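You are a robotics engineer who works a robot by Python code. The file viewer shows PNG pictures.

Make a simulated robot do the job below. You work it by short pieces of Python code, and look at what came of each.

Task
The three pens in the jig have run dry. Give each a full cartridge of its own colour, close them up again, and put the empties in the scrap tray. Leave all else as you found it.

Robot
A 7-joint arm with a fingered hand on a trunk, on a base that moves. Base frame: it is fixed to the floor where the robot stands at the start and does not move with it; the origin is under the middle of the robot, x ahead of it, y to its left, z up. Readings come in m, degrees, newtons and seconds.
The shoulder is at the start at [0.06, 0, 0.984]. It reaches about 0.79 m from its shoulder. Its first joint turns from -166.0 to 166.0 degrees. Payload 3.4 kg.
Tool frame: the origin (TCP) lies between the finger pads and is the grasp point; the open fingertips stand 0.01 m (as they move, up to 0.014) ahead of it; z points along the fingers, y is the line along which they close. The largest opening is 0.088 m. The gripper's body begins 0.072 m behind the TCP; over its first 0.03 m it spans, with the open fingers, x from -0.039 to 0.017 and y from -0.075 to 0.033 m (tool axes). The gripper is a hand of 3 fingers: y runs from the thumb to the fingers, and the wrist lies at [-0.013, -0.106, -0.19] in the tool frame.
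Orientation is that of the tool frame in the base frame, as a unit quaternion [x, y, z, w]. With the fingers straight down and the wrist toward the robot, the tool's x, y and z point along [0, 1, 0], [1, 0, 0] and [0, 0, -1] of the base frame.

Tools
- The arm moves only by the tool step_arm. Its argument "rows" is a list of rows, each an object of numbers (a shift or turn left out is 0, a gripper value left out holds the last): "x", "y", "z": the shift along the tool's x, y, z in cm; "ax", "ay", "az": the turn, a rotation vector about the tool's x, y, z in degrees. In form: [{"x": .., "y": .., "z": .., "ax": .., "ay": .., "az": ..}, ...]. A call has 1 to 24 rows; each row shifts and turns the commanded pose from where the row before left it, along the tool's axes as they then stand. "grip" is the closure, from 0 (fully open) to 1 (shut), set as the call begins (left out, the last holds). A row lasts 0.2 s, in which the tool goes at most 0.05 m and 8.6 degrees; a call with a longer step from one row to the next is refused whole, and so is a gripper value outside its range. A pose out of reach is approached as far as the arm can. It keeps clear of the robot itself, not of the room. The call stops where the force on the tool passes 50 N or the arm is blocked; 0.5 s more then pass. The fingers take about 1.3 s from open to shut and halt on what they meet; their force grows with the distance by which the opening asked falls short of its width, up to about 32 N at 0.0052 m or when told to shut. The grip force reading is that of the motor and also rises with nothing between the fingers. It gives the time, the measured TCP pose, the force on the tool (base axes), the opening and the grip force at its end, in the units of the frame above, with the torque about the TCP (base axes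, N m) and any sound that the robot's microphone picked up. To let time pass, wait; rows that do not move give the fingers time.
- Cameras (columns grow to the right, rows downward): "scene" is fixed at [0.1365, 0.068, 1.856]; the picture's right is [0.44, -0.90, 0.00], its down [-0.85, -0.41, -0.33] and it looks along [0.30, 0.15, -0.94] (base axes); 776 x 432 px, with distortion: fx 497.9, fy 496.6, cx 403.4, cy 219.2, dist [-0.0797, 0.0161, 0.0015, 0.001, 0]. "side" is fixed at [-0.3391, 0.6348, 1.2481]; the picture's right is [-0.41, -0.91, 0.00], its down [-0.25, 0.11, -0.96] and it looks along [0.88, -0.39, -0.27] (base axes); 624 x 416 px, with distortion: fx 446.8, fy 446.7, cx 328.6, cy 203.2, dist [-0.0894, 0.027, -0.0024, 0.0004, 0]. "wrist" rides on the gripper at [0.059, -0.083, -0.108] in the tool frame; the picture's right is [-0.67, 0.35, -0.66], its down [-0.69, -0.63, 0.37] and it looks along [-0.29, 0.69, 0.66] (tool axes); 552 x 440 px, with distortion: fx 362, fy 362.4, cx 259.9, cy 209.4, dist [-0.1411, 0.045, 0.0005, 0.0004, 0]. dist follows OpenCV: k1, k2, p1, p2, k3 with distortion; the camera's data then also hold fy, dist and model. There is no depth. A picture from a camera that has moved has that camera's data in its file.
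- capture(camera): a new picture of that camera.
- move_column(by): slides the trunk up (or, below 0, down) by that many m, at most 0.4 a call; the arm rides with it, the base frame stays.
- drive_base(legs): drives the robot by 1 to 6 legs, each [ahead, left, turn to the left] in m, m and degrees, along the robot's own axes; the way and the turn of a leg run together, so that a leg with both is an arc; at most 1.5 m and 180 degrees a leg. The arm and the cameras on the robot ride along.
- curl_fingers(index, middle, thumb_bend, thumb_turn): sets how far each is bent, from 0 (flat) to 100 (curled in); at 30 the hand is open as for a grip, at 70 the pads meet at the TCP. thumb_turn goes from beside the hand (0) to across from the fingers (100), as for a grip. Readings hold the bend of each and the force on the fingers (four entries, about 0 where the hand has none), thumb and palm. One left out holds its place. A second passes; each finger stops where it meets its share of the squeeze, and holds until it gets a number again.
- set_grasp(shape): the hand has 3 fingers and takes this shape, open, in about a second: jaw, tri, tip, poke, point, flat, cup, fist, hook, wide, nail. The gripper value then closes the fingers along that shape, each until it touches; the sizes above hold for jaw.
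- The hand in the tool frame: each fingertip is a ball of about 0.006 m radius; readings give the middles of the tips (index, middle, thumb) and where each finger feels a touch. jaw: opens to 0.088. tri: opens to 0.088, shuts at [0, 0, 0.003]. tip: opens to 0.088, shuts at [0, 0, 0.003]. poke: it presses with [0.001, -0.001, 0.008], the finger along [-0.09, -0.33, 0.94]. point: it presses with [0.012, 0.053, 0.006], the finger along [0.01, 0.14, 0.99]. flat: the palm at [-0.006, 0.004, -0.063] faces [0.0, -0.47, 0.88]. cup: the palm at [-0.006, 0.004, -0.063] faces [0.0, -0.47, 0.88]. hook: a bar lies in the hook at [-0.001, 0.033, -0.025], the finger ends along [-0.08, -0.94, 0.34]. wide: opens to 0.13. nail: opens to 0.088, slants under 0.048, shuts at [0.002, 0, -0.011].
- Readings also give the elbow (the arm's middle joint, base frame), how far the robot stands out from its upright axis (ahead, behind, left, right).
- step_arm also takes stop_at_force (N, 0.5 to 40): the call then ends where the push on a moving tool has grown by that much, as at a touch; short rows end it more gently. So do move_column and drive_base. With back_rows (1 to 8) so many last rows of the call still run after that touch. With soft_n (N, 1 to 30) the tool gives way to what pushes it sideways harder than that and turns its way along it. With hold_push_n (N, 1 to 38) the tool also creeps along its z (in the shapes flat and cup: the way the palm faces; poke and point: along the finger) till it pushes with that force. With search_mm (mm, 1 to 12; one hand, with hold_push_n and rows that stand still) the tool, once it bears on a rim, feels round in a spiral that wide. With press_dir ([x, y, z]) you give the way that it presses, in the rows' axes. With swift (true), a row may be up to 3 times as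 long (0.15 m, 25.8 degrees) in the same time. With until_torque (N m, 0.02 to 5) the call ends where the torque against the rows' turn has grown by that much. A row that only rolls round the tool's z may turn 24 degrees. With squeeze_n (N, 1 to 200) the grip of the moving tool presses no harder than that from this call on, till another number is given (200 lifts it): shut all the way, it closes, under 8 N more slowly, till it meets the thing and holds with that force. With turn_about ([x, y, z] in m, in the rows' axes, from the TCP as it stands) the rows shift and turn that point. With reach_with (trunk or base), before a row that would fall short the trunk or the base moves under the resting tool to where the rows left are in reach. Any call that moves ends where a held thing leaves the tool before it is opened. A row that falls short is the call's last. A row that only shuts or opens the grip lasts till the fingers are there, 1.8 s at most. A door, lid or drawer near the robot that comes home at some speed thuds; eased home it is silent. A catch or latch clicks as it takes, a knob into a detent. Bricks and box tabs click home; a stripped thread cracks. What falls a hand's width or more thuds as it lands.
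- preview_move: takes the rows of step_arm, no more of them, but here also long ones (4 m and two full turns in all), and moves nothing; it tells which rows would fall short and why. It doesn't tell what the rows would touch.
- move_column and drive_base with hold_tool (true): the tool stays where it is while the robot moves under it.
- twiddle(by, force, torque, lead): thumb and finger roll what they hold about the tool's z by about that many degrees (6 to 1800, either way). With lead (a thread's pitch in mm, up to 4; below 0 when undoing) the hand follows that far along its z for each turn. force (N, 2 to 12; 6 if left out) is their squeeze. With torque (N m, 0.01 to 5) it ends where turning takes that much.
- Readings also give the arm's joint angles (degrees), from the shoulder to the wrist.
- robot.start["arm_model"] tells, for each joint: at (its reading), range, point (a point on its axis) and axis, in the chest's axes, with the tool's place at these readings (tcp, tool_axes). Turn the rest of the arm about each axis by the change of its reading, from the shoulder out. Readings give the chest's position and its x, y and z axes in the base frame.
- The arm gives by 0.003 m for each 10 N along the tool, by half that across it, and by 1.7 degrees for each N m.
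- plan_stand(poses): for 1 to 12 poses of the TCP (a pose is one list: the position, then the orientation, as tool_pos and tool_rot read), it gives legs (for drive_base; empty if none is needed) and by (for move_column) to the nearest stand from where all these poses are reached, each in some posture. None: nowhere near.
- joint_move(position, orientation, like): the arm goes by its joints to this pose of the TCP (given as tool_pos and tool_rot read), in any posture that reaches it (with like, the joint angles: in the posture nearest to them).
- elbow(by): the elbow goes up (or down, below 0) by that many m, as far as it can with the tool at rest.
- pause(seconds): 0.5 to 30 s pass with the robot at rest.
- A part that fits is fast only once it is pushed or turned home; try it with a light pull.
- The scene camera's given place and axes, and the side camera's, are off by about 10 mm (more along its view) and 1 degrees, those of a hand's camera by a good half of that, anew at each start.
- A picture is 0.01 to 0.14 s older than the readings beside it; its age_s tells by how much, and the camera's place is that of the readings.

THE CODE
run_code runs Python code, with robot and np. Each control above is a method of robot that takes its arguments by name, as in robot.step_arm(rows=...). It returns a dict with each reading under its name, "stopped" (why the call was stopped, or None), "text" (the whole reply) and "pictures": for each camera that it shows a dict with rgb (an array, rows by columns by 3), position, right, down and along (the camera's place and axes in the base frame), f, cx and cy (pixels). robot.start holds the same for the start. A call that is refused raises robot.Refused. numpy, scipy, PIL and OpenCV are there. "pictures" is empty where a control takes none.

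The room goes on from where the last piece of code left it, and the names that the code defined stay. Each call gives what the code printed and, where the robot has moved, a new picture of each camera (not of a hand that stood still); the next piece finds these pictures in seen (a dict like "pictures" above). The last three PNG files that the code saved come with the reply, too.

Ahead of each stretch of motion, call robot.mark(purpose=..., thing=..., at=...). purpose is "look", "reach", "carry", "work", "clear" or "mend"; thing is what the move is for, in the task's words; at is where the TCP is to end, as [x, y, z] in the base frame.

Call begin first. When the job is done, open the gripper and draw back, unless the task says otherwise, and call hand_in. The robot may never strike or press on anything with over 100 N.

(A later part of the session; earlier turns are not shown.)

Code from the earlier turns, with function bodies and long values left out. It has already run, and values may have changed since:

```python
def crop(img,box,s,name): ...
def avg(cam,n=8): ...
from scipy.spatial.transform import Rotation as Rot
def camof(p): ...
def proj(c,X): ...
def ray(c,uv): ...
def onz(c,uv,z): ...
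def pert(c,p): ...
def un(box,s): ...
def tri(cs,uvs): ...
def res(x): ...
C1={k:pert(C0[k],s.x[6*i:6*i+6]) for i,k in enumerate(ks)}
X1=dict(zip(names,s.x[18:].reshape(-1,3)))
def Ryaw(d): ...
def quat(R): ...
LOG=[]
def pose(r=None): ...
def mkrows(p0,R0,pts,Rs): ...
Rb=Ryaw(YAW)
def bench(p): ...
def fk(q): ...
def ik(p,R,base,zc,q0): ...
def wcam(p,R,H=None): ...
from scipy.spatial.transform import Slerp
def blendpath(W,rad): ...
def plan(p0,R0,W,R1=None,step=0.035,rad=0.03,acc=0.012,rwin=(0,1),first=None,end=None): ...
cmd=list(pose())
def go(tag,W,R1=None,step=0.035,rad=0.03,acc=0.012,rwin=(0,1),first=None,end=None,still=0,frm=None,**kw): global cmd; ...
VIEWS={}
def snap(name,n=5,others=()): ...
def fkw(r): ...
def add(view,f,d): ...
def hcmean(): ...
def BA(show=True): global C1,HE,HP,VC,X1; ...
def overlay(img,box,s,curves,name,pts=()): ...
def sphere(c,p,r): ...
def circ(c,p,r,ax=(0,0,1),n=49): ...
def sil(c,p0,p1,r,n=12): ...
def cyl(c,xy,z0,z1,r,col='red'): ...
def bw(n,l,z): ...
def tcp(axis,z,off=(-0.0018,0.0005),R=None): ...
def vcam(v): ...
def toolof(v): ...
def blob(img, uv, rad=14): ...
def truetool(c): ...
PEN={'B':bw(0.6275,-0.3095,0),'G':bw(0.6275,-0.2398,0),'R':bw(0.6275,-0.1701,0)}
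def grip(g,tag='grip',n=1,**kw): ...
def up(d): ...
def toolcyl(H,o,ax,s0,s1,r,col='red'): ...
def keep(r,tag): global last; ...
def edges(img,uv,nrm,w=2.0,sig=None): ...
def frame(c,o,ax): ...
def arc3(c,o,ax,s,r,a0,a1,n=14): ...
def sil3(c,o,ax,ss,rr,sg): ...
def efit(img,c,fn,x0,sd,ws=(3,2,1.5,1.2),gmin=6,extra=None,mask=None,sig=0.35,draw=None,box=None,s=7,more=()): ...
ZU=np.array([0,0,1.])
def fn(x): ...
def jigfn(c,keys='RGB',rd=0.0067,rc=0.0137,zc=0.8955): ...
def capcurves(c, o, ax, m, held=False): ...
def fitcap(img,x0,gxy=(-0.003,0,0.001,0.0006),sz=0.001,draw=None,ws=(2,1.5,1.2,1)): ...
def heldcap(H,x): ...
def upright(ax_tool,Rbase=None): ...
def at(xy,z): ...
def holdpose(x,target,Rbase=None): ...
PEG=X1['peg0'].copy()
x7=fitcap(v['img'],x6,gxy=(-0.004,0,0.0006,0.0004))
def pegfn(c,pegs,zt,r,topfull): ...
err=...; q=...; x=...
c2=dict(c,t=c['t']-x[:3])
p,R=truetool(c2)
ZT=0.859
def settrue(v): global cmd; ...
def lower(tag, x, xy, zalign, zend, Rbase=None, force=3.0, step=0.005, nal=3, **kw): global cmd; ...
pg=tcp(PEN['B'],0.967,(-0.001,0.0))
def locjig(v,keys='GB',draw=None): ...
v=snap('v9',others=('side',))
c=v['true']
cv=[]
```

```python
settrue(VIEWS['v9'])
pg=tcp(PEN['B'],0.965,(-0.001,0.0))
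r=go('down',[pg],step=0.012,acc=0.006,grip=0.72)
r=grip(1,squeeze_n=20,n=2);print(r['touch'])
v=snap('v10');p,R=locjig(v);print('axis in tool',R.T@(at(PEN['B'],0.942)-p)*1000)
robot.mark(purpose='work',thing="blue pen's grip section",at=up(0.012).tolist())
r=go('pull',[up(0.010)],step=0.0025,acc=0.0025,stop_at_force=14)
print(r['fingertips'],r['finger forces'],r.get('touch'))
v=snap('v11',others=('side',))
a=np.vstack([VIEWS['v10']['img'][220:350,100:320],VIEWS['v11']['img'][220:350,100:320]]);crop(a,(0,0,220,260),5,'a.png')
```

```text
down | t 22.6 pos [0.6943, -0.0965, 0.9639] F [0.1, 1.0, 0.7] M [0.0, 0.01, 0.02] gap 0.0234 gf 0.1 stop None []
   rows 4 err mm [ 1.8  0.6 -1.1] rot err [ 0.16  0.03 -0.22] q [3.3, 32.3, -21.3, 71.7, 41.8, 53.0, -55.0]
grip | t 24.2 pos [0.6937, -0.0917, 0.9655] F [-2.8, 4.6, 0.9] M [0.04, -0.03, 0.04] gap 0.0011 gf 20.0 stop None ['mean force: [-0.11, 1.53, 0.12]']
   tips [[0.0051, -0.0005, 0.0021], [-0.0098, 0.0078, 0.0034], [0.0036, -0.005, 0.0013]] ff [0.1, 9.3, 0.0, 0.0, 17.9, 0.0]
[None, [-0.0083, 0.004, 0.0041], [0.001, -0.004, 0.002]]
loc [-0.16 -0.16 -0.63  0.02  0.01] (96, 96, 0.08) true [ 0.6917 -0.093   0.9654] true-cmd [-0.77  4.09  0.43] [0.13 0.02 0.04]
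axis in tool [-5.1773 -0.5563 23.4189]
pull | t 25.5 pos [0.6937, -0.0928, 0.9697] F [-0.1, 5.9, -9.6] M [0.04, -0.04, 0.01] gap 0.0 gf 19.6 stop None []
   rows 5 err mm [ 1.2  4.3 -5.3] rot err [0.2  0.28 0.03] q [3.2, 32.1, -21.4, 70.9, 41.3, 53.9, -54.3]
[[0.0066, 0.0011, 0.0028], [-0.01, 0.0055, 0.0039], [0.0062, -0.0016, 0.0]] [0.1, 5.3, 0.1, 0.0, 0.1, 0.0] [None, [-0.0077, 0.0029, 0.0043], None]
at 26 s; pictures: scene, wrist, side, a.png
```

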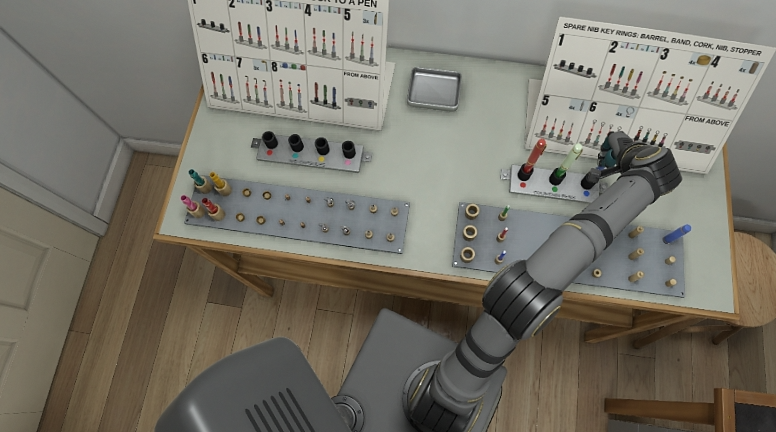

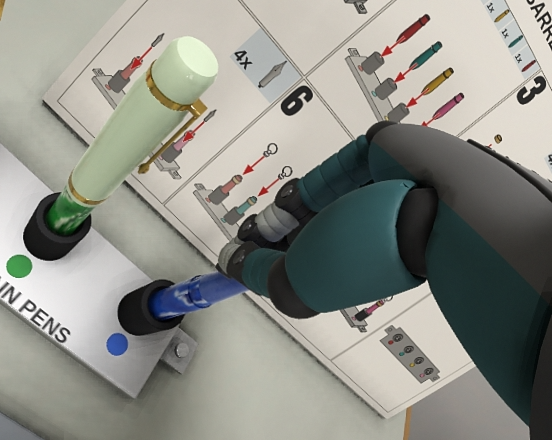

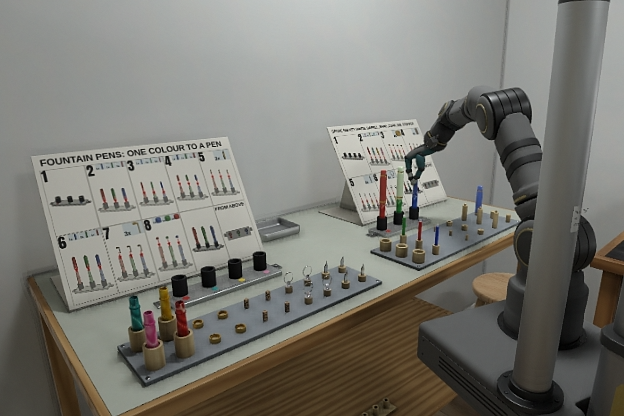

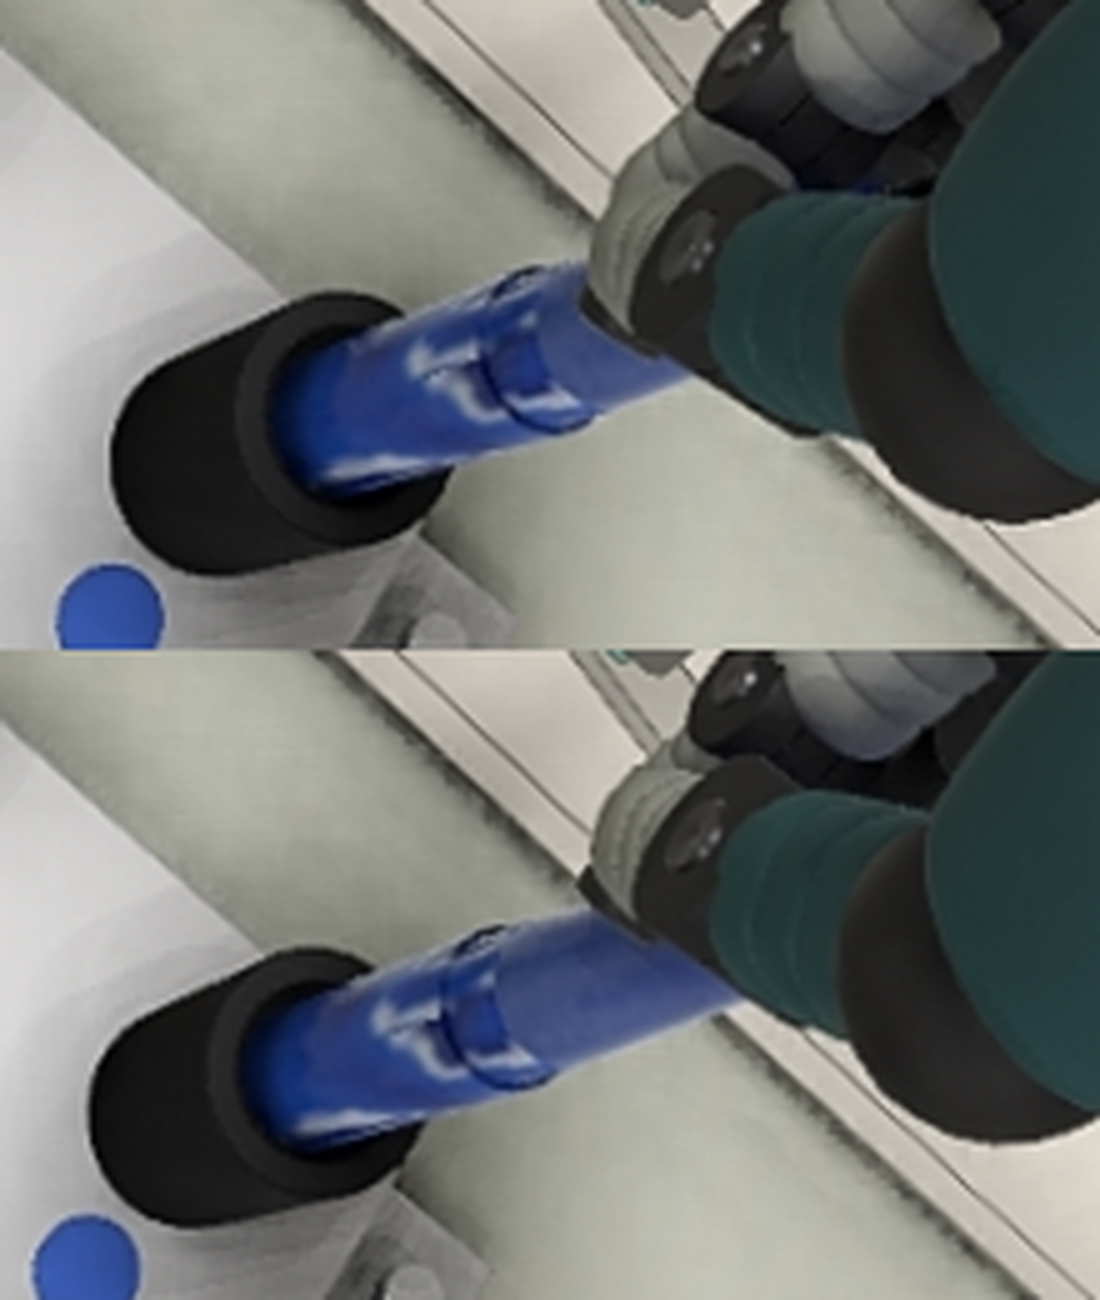

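```python
robot.mark(purpose='mend',thing="blue pen's grip section",at=at(pg,1.02).tolist())
r=go('unload',[up(-0.006)],step=0.003,acc=0.003,grip=0.62,still=2)
print(r['fingertips'],r['finger forces'])
if np.linalg.norm(r['wrist_force'])<3 and r['finger_gap']>0.025:
    r=go('rise',[at(cmd[0],1.02)],step=0.02,acc=0.01)
    r=keep(robot.set_grasp(shape='tip'),'tip');print(r['text'])
    v=snap('v12',others=('side',));locjig(v)
    overlay(v['img'],(100,100,420,420),4,[(sphere(HE,t,0.006),'cyan') for t in r['fingertips']],'a.png')
for t,r_ in LOG: print(t,r_['bend'],r_['fingertips'],r_['finger_gap'])
```

```text
unload | t 26.8 pos [0.6937, -0.0958, 0.9696] F [-0.3, 0.3, 0.7] M [0.04, -0.04, 0.02] gap 0.0335 gf 0.0 stop None ['mean force: [-0.01, 0.28, 0.05]']
   rows 5 err mm [1.2 1.3 0.6] rot err [ 0.03 -0.16 -0.22] q [3.3, 32.1, -21.4, 71.0, 41.4, 53.5, -54.4]
[[0.0048, 0.0228, 0.004], [-0.0106, 0.0219, 0.0033], [-0.0008, -0.0242, 0.0032]] [0.0, 0.0, 0.0, 0.0, 0.1, 0.1]
rise | t 28.0 pos [0.6956, -0.096, 1.0225] F [-0.6, -1.0, 0.1] M [0.05, 0.0, -0.02] gap 0.0332 gf 0.0 stop None []
   rows 4 err mm [3.1 1.1 2.5] rot err [-0.   -0.   -0.22] q [3.9, 32.1, -22.5, 61.6, 38.7, 61.7, -48.7]
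tip | t 28.9 pos [0.6956, -0.0959, 1.0225] F [-1.2, -0.2, 0.1] M [-0.01, 0.0, 0.01] gap 0.0796 gf 0.1 stop None []
clock: 28.9
tool_pos: [0.6956, -0.0959, 1.0225]
tool_rot: [0.588, 0.809, 0.001, 0.001]
wrist_force: [-1.2, -0.2, 0.1]
moment: [-0.01, 0.0, 0.01]
finger_gap: 0.0796
grasp_force: 0.1
shape: tip
bend: [33.0, 91.0, 33.0, 98.0]
finger forces: [0.1, 0.0, 0.0, 0.1, 0.0, 0.1]
fingertips: [[-0.0006, 0.0461, 0.0026], [-0.0075, -0.0032, -0.0372], [0.0, -0.0486, 0.0015]]
joint angles: [3.9, 32.1, -22.5, 61.7, 38.7, 61.6, -48.8]
elbow: [0.3068, -0.0235, 1.1867]
trunk travel left (down, up): [-0.457, 0.133]
robot x, y, heading: [0.0863, 0.0006, 0.1]
stands out: [0.662, 0.246, 0.238, 0.238]
chest position: [0.0848, -0.0003, 0.9834]
chest axes: [[1.0, 0.0018, 0.0], [-0.0018, 1.0, -0.0003], [0.0, 0.0003, 1.0]]
loc [ 1.38  0.68 -1.31 -0.01 -0.01] (83, 96, 0.06) true [ 0.6927 -0.0971  1.0214] true-cmd [ 0.28 -0.01  1.45] [ 0.03 -0.15 -0.19]
drive [30.0, 30.0, 30.0, 97.0] [[0.0043, 0.0497, 0.0023], [-0.0088, 0.05, 0.003], [-0.0004, -0.0502, 0.0013]] 0.0878
drive_seen [30.0, 30.0, 30.0, 97.0] [[0.0043, 0.0497, 0.0023], [-0.0088, 0.05, 0.003], [-0.0004, -0.0502, 0.0013]] 0.0878
in1 [48.0, 48.0, 49.0, 100.0] [[0.0042, 0.0302, 0.0038], [-0.0091, 0.0311, 0.0031], [-0.0004, -0.0314, 0.0019]] 0.0484
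in2 [48.0, 48.0, 49.0, 100.0] [[0.0042, 0.0302, 0.0038], [-0.0091, 0.0311, 0.0031], [-0.0004, -0.0314, 0.0019]] 0.0484
down [56.0, 56.0, 55.0, 100.0] [[0.0051, 0.0212, 0.0026], [-0.0094, 0.0227, 0.0021], [-0.0005, -0.0209, 0.0021]] 0.0319
grip [67.0, 65.0, 63.0, 100.0] [[0.0049, 0.0103, 0.0026], [-0.0087, 0.011, 0.0032], [0.0008, -0.0119, 0.002]] 0.0133
pull [68.0, 66.0, 63.0, 100.0] [[0.005, 0.0084, 0.0028], [-0.0097, 0.0112, 0.0028], [0.0008, -0.0119, 0.002]] 0.0111
lift [68.0, 66.0, 63.0, 100.0] [[0.005, 0.0084, 0.0028], [-0.0085, 0.0108, 0.0034], [0.0008, -0.0119, 0.002]] 0.0111
toPeg [69.0, 65.0, 63.0, 100.0] [[0.0062, 0.0088, 0.0024], [-0.0085, 0.0108, 0.0034], [-0.0004, -0.0118, 0.0022]] 0.0121
onPeg [69.0, 65.0, 63.0, 100.0] [[0.0062, 0.0088, 0.0024], [-0.0085, 0.0108, 0.0034], [0.0013, -0.0115, 0.0024]] 0.0125
open [56.0, 55.0, 54.0, 100.0] [[0.0043, 0.0226, 0.0039], [-0.0089, 0.0225, 0.0032], [-0.0002, -0.0231, 0.0013]] 0.0339
toSec [56.0, 55.0, 53.0, 100.0] [[0.0043, 0.0226, 0.0039], [-0.0089, 0.0225, 0.0032], [-0.0002, -0.0231, 0.0013]] 0.0342
down [59.0, 59.0, 59.0, 100.0] [[0.0052, 0.0187, 0.004], [-0.0089, 0.0186, 0.0034], [-0.0007, -0.0191, 0.0041]] 0.0234
grip [72.0, 69.0, 68.0, 100.0] [[0.0051, -0.0005, 0.0021], [-0.0098, 0.0078, 0.0034], [0.0036, -0.005, 0.0013]] 0.0011
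pull [71.0, 69.0, 70.0, 99.0] [[0.0066, 0.0011, 0.0028], [-0.01, 0.0055, 0.0039], [0.0062, -0.0016, 0.0]] 0.0
unload [54.0, 55.0, 55.0, 100.0] [[0.0048, 0.0228, 0.004], [-0.0106, 0.0219, 0.0033], [-0.0008, -0.0242, 0.0032]] 0.0335
rise [54.0, 55.0, 54.0, 100.0] [[0.0048, 0.0228, 0.004], [-0.0106, 0.0219, 0.0033], [0.0, -0.0238, 0.0018]] 0.0332
tip [33.0, 91.0, 33.0, 98.0] [[-0.0006, 0.0461, 0.0026], [-0.0075, -0.0032, -0.0372], [0.0, -0.0486, 0.0015]] 0.0796
at 29 s; pictures: scene, wrist, side, a.png
```

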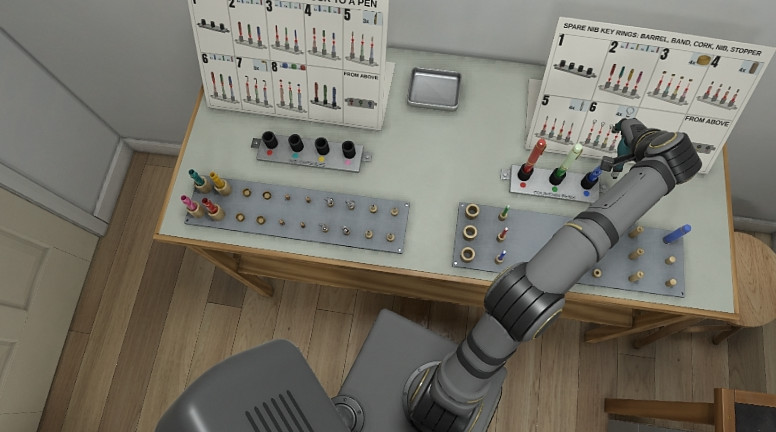

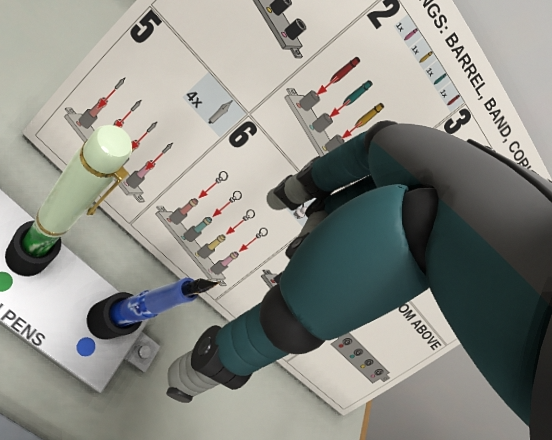

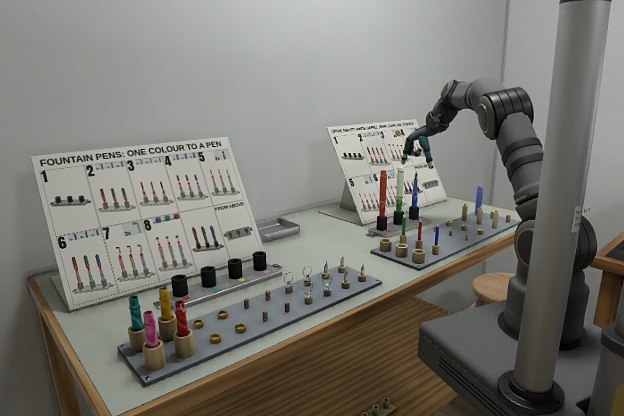

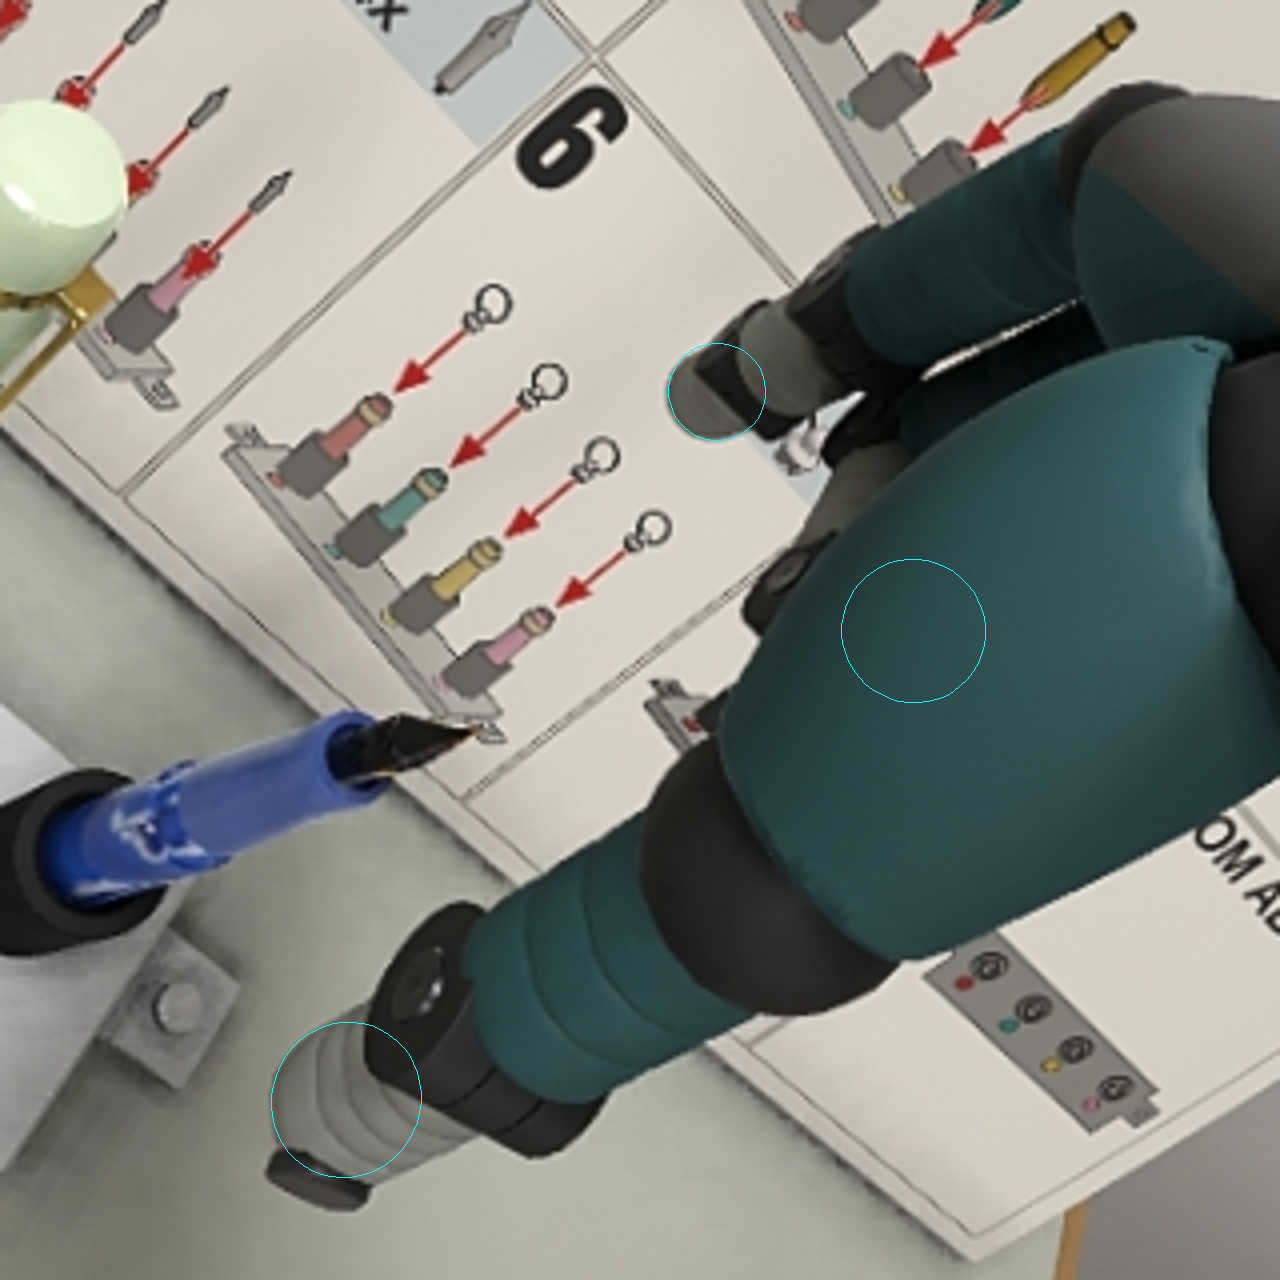

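```python
crop(VIEWS['v12']['img'],(170,260,240,310),16,'a.png')
crop(VIEWS['v12']['side'],(385,120,445,230),10,'b.png')
u9=un((100,220),7)(1211,286)
for z in(0.998,1.0,1.002,1.004):
    q=onz(VIEWS['v9']['true'],[u9],z)[0];print(z,Rb.T@(q-at(PEN['B'],z))*1000,(proj(VIEWS['v12']['true'],q)[0]+0.5-[170,260])*16,(proj(C1['side'],q)[0]+.5-[385,120])*10)
# section profile
v=VIEWS['v9'];c=v['true'];zp=np.array([0.942,0.950,0.958,0.966,0.971,0.9755])
def fn(x):
    o=PEN['B']+[x[0],x[1],0];zz=np.linspace(0.945,0.974,24);rr=np.interp(zz,zp,x[2:8])
    return [sil3(c,o,ZU,zz,rr,1),sil3(c,o,ZU,zz,rr,-1),arc3(c,o,ZU,x[8],x[2],-70,70),arc3(c,o,ZU,x[9],x[10],-80,80)]
x,err,q=efit(v['img'],c,fn,[0,0,.0068,.0064,.006,.0056,.0056,.0059,0.942,0.976,0.0041],[3e-4,3e-4]+[.0004]*6+[.001,.001,.0004],ws=(1.5,1.2,1),draw='c.png')
print(x*1000,q)
```

```text
0.998 [-4.2364  2.4409  0.    ] [849.2598 334.9075] [312.2709 510.8274]
1.0 [-3.0282  0.6568  0.    ] [835.0853 340.7359] [315.1354 505.3243]
1.002 [-1.8199 -1.1273  0.    ] [820.3943 346.775 ] [318.0114 499.7987]
1.004 [-0.6116 -2.9113  0.    ] [805.1581 353.0362] [320.8989 494.2506]
[ -0.106   -0.2937   6.4565   6.0232   5.658    5.2646   5.7295   6.0946 940.4107 976.7661   4.2178] (76, 76, 0.11)
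at 29 s; pictures: a.png, b.png, c.png
```

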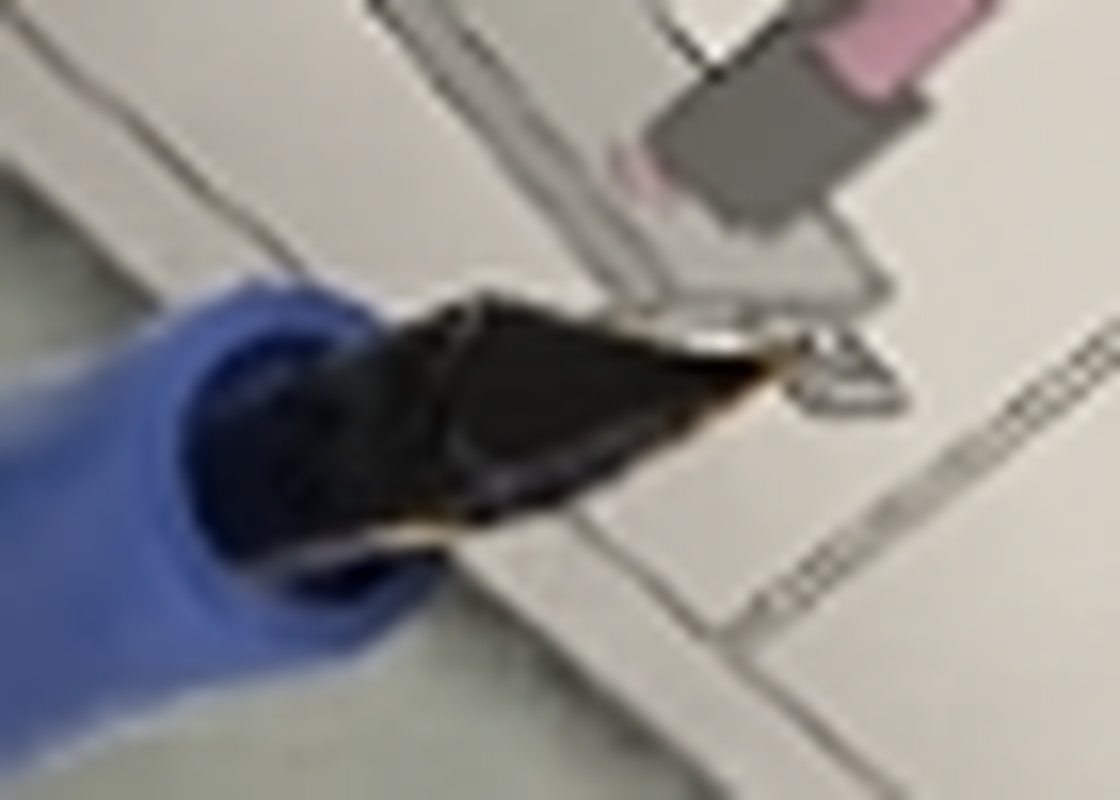

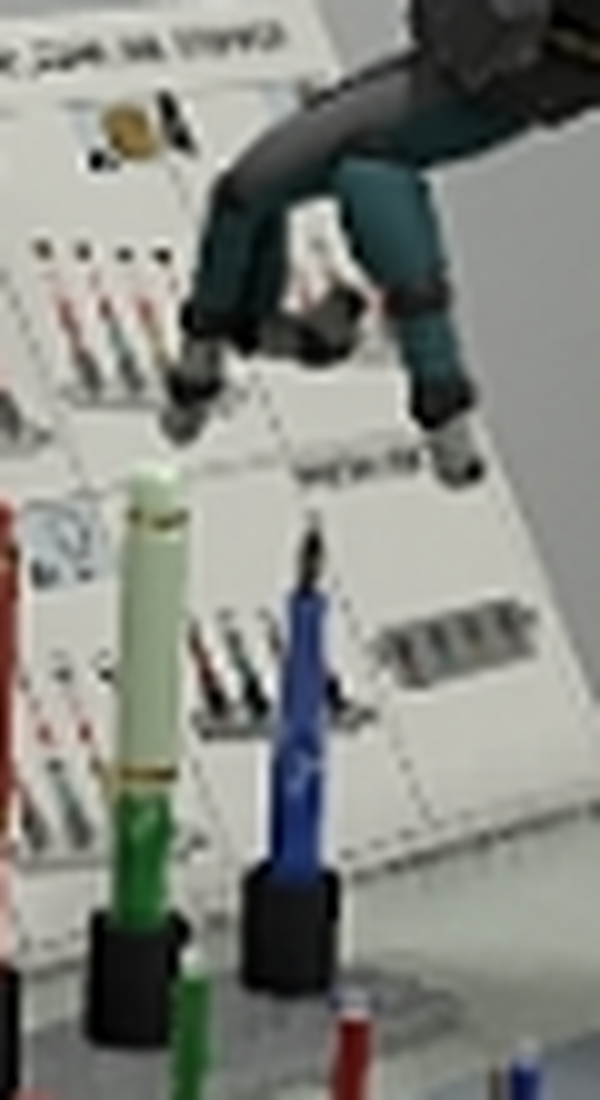

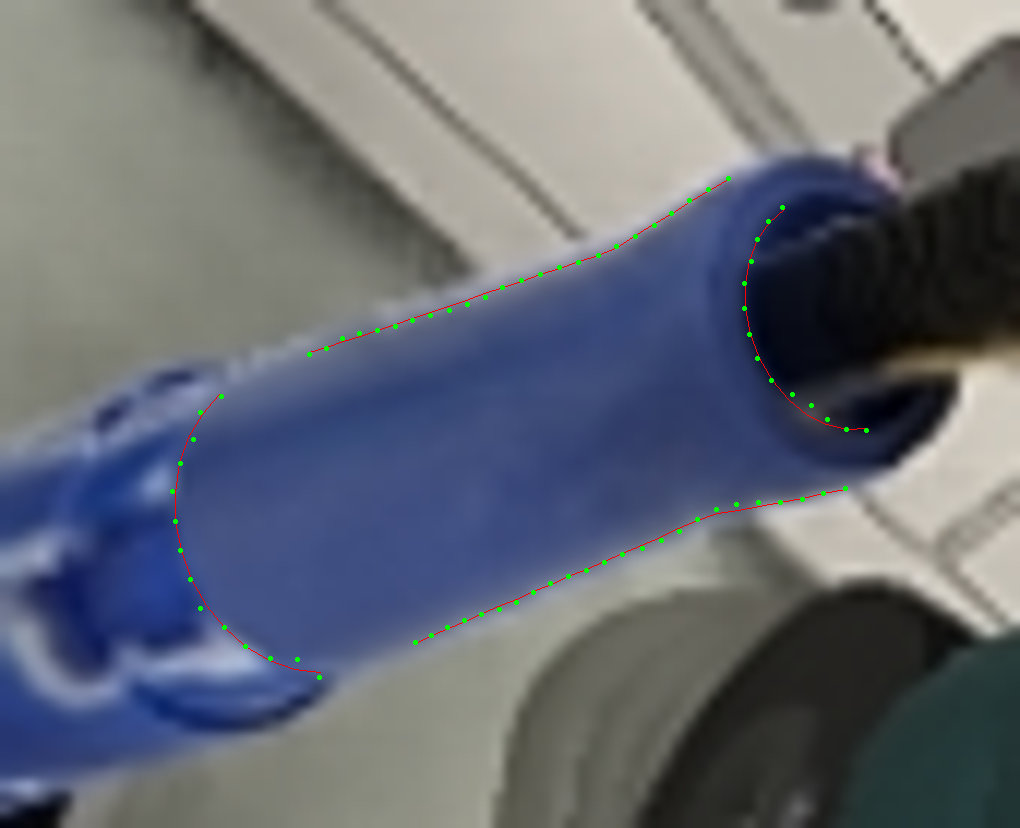

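```python
r=keep(robot.curl_fingers(index=57,middle=35,thumb_bend=57),'curl');print(r['text'])
v=snap('v13',others=('side',))
overlay(v['img'],(100,100,420,420),4,[(sphere(HE,t,0.006),'cyan') for t in r['fingertips']],'a.png')
```

```text
curl | t 30.3 pos [0.6956, -0.0959, 1.0225] F [0.4, 0.1, 0.5] M [0.02, 0.01, -0.01] gap 0.0449 gf 0.1 stop None ['mean force: [0.04, 0.17, -0.04]']
clock: 30.3
tool_pos: [0.6956, -0.0959, 1.0225]
tool_rot: [0.588, 0.809, 0.001, 0.001]
wrist_force: [0.4, 0.1, 0.5]
mean force: [0.04, 0.17, -0.04]
moment: [0.02, 0.01, -0.01]
finger_gap: 0.0449
grasp_force: 0.1
shape: fingers
bend: [38.0, 73.0, 51.0, 98.0]
finger forces: [0.1, 0.1, 0.1, 0.0, 0.0, 0.0]
fingertips: [[0.0061, 0.0376, 0.0052], [-0.0089, 0.0127, -0.0136], [0.0039, -0.0219, 0.003]]
joint angles: [3.9, 32.1, -22.5, 61.7, 38.7, 61.6, -48.8]
elbow: [0.3068, -0.0235, 1.1867]
trunk travel left (down, up): [-0.457, 0.133]
robot x, y, heading: [0.0864, 0.0006, 0.1]
stands out: [0.668, 0.246, 0.238, 0.238]
chest position: [0.0848, -0.0002, 0.9834]
chest axes: [[1.0, 0.0018, 0.0], [-0.0018, 1.0, -0.0003], [0.0, 0.0003, 1.0]]
at 30 s; pictures: scene, wrist, side, a.png
```

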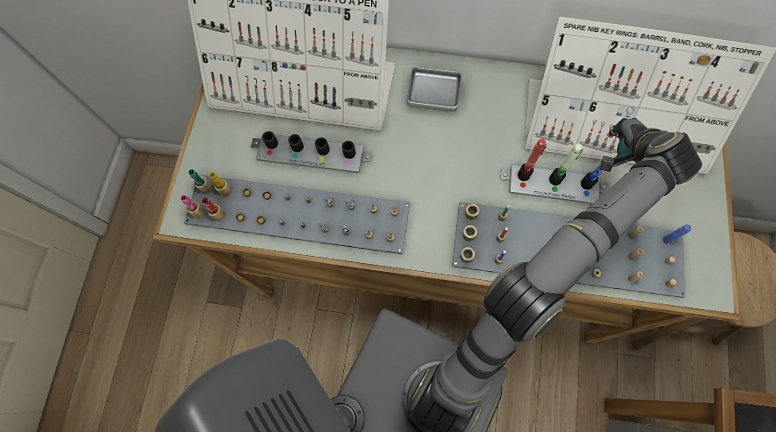

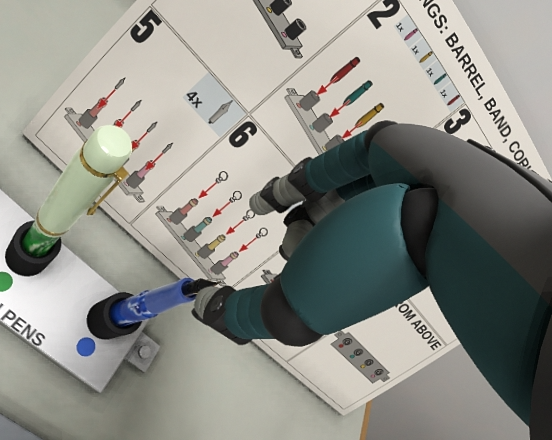

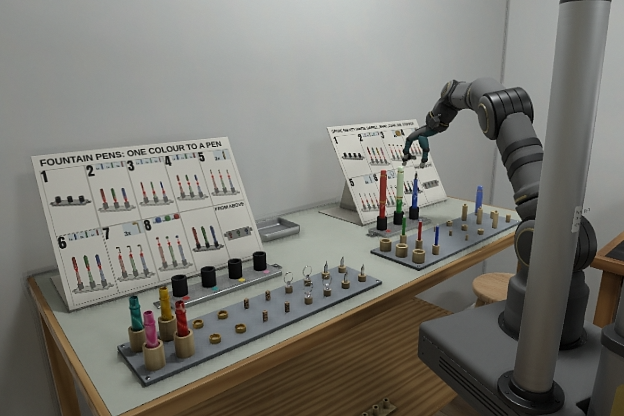

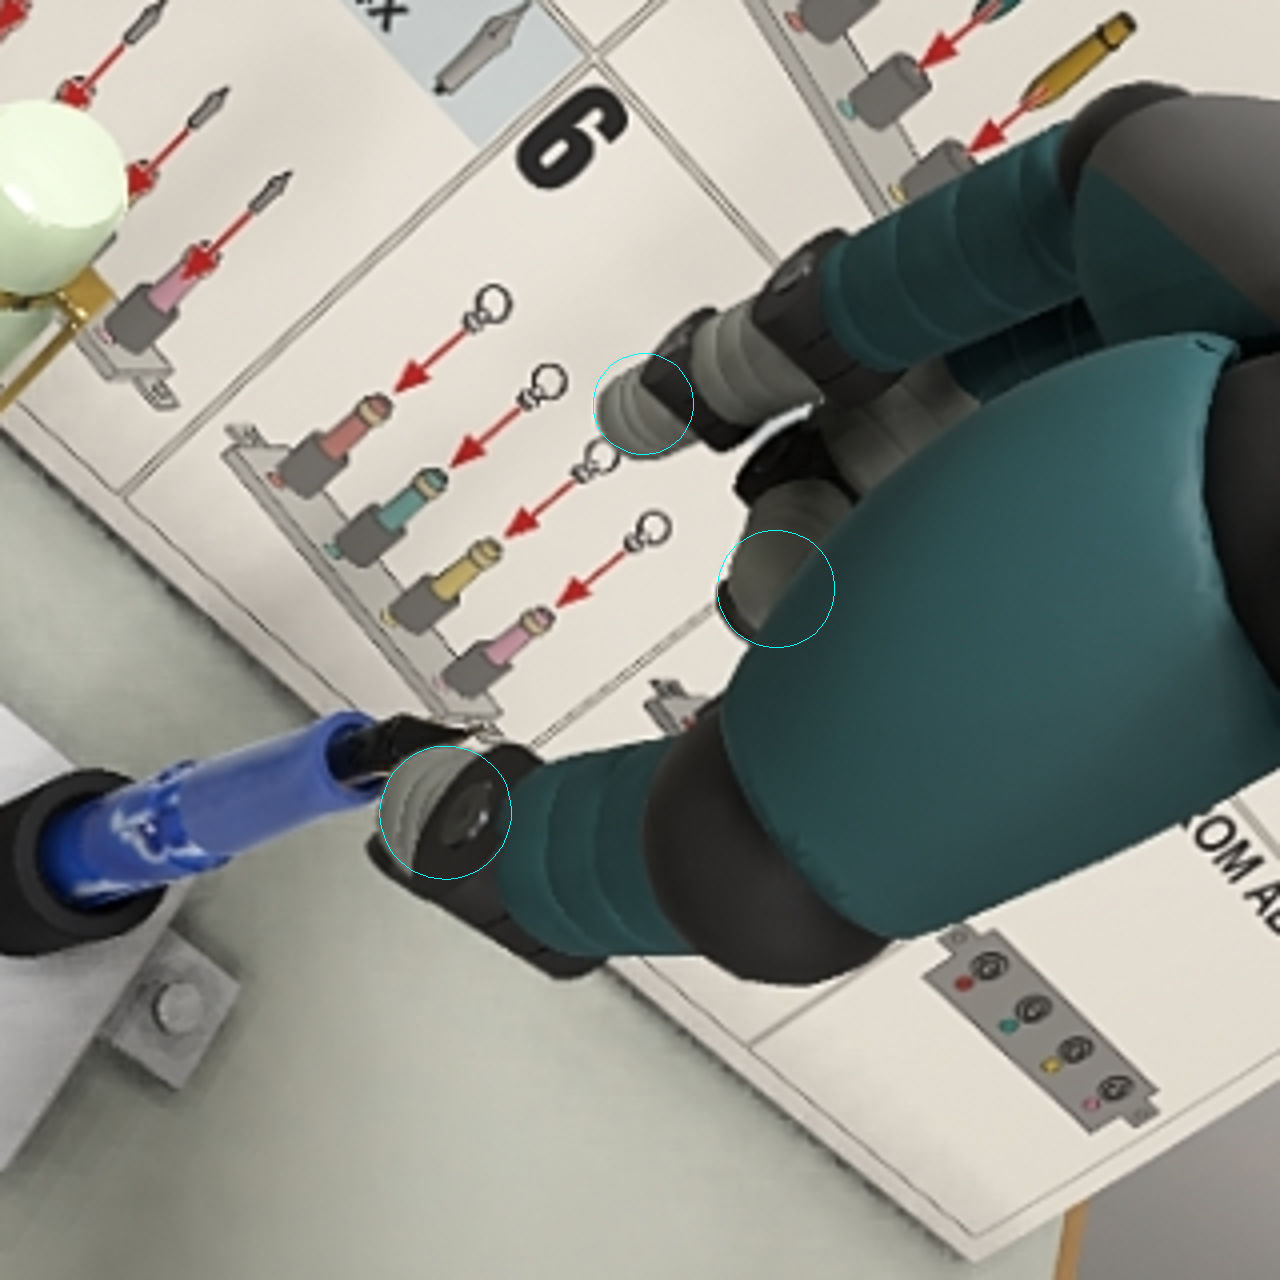

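```python
r=keep(robot.pause(seconds=0.5),'pause');print(r['bend'],r['fingertips'],r['finger forces'])
```

```text
pause | t 30.8 pos [0.6956, -0.0959, 1.0225] F [0.5, 0.1, -0.5] M [0.0, 0.01, 0.02] gap 0.0447 gf 0.1 stop None ['mean force: [0.11, -0.32, 0.09]']
[38.0, 56.0, 54.0, 98.0] [[0.0061, 0.0376, 0.0052], [-0.0091, 0.0267, -0.0069], [0.0039, -0.0219, 0.003]] [0.0, 0.0, 0.0, 0.1, 0.0, 0.0]
at 31 s; pictures: scene, wrist, side
```

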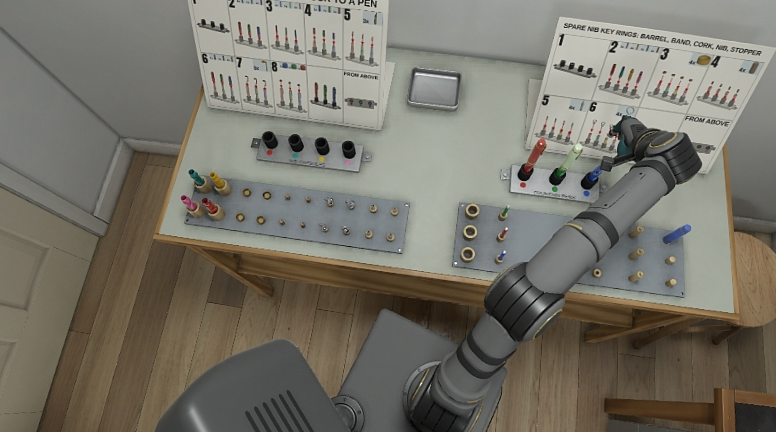

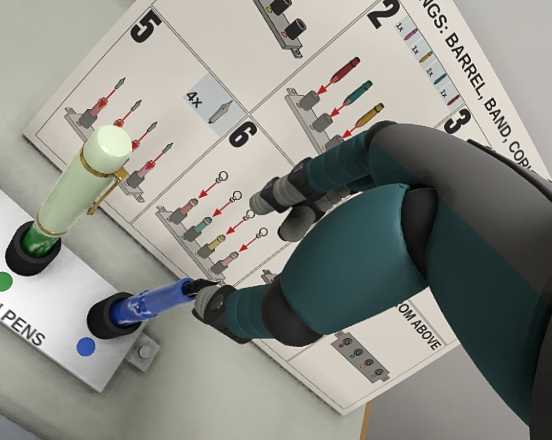

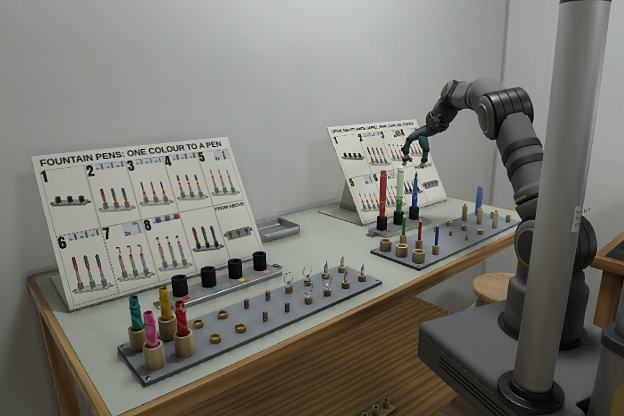

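```python
r=keep(robot.set_grasp(shape='tip'),'tip');print(r['bend'],r['fingertips'])
settrue(VIEWS['v12'])
pg=tcp(PEN['B'],0.9735,(0,0))
robot.mark(purpose='reach',thing="blue pen's grip section",at=pg.tolist())
r=go('down',[pg],step=0.014,acc=0.006,grip=0.72,still=0);print(r['bend'],r['fingertips'],r['finger forces'])
v=snap('v14',others=('side',));p,R=locjig(v);print('axis in tool',R.T@(at(PEN['B'],0.971)-p)*1000)
overlay(v['img'],(120,180,340,360),6,[(sphere(HE,t,0.006),'cyan') for t in r['fingertips']],'a.png')
crop(v['side'],(385,130,445,230),10,'b.png')
```

```text
tip | t 31.7 pos [0.6956, -0.0959, 1.0225] F [0.3, 0.0, -0.2] M [-0.03, -0.01, -0.01] gap 0.0873 gf 0.0 stop None []
[30.0, 93.0, 30.0, 97.0] [[0.0008, 0.0495, 0.0018], [-0.0082, -0.0027, -0.0403], [-0.0002, -0.0493, 0.0021]]
down | t 33.1 pos [0.6945, -0.0988, 0.9726] F [-0.3, -0.3, -0.5] M [-0.05, 0.01, -0.05] gap 0.0296 gf 6.4 stop None []
   rows 5 err mm [ 1.7 -0.8 -0.9] rot err [ 0.03 -0.16 -0.22] q [4.3, 32.2, -20.5, 70.2, 40.8, 54.0, -54.1]
[62.0, 93.0, 55.0, 100.0] [[0.0012, 0.0153, 0.0024], [-0.0082, -0.0027, -0.0403], [-0.0002, -0.0209, 0.0014]] [0.0, 0.0, 0.0, 0.0, 0.1, 0.0]
loc [ 0.77  0.8  -0.07  0.03 -0.01] (90, 96, 0.06) true [ 0.6928 -0.0992  0.9733] true-cmd [-0.01 -1.14 -0.2 ] [ 0.07 -0.1  -0.21]
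axis in tool [1.0759 0.3589 2.3003]
at 33 s; pictures: scene, wrist, side, a.png, b.png
```

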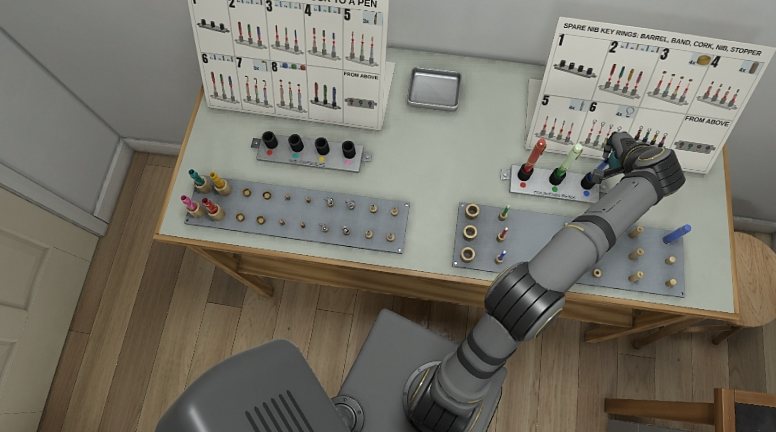

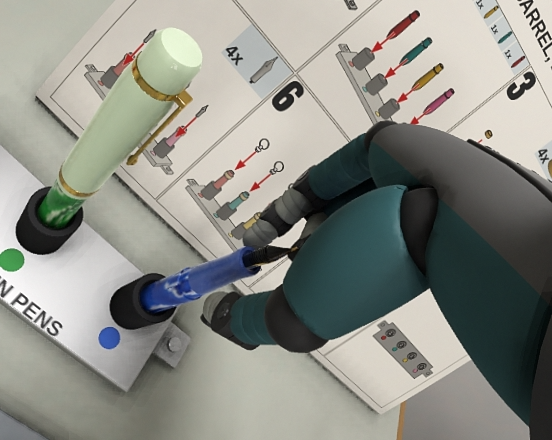

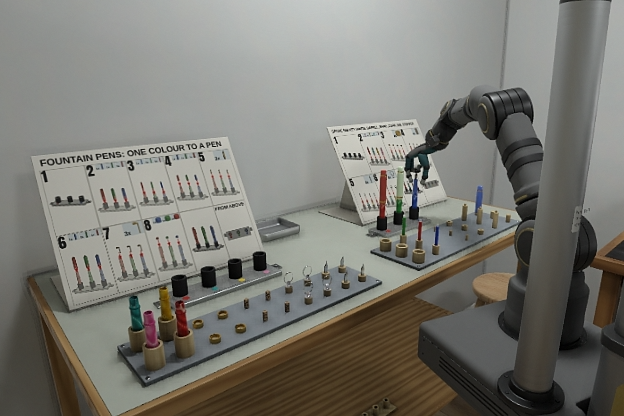

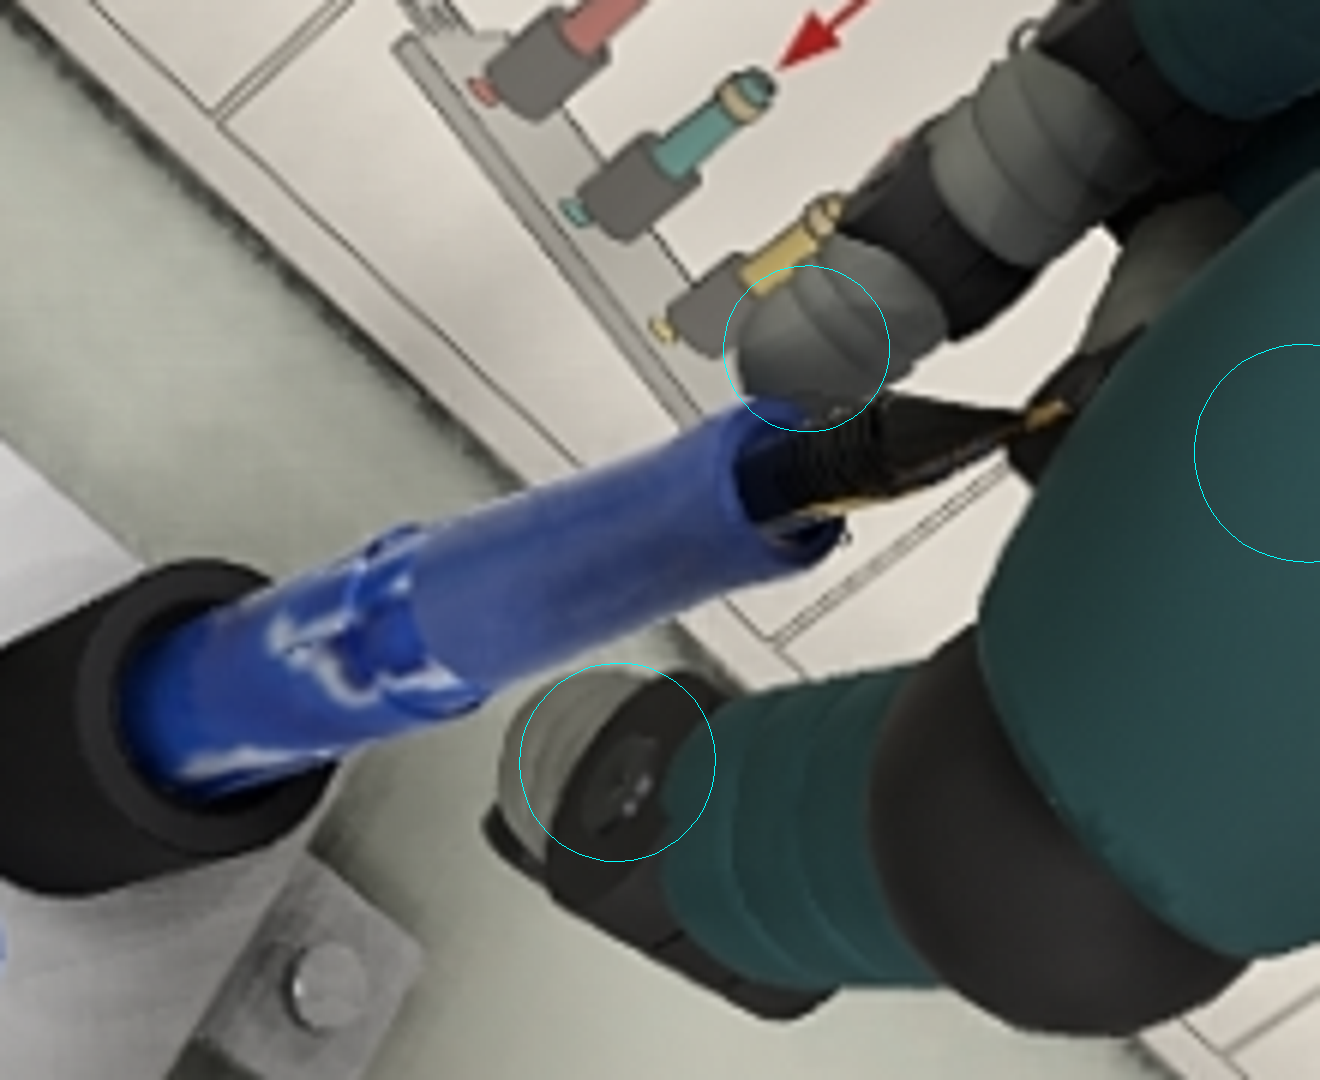

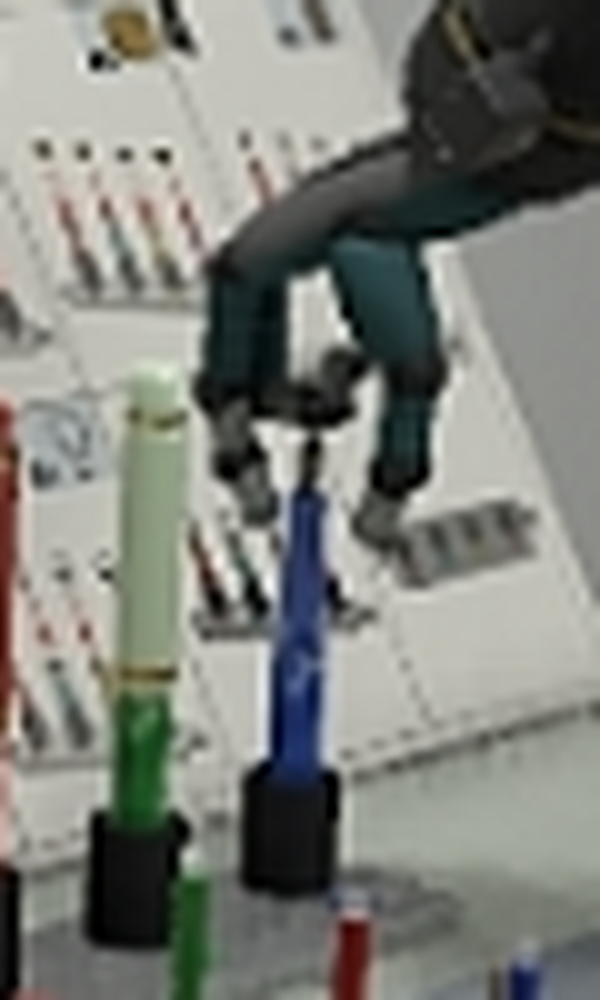

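```python
r=grip(1,squeeze_n=20,n=2);print(r.get('touch'),r['bend'])
v=snap('v15');p,R=locjig(v);print('axis in tool',R.T@(at(PEN['B'],0.971)-p)*1000)
overlay(v['img'],(120,180,340,360),6,[(sphere(HE,t,0.006),'cyan') for t in r['fingertips']],'a.png')
```

```text
grip | t 34.7 pos [0.6957, -0.0982, 0.9724] F [1.2, -2.4, 0.2] M [0.03, -0.06, -0.04] gap 0.0055 gf 20.4 stop None ['mean force: [0.74, -0.4, 0.21]']
   tips [[0.0011, 0.008, 0.0036], [-0.0067, -0.0024, -0.0441], [-0.0006, -0.01, 0.0023]] ff [19.0, 0.0, 0.0, 0.1, 17.5, 0.0]
[[0.0021, 0.0053, 0.0025], None, [0.0009, -0.0064, 0.0017]] [67.0, 97.0, 66.0, 100.0]
loc [0.34 0.6  0.54 0.03 0.01] (89, 96, 0.07) true [ 0.6936 -0.0996  0.9727] true-cmd [ 0.86 -1.57 -0.78] [-0.03 -0.03 -0.23]
axis in tool [ 1.7568 -0.3368  1.7148]
at 35 s; pictures: scene, wrist, side, a.png
```

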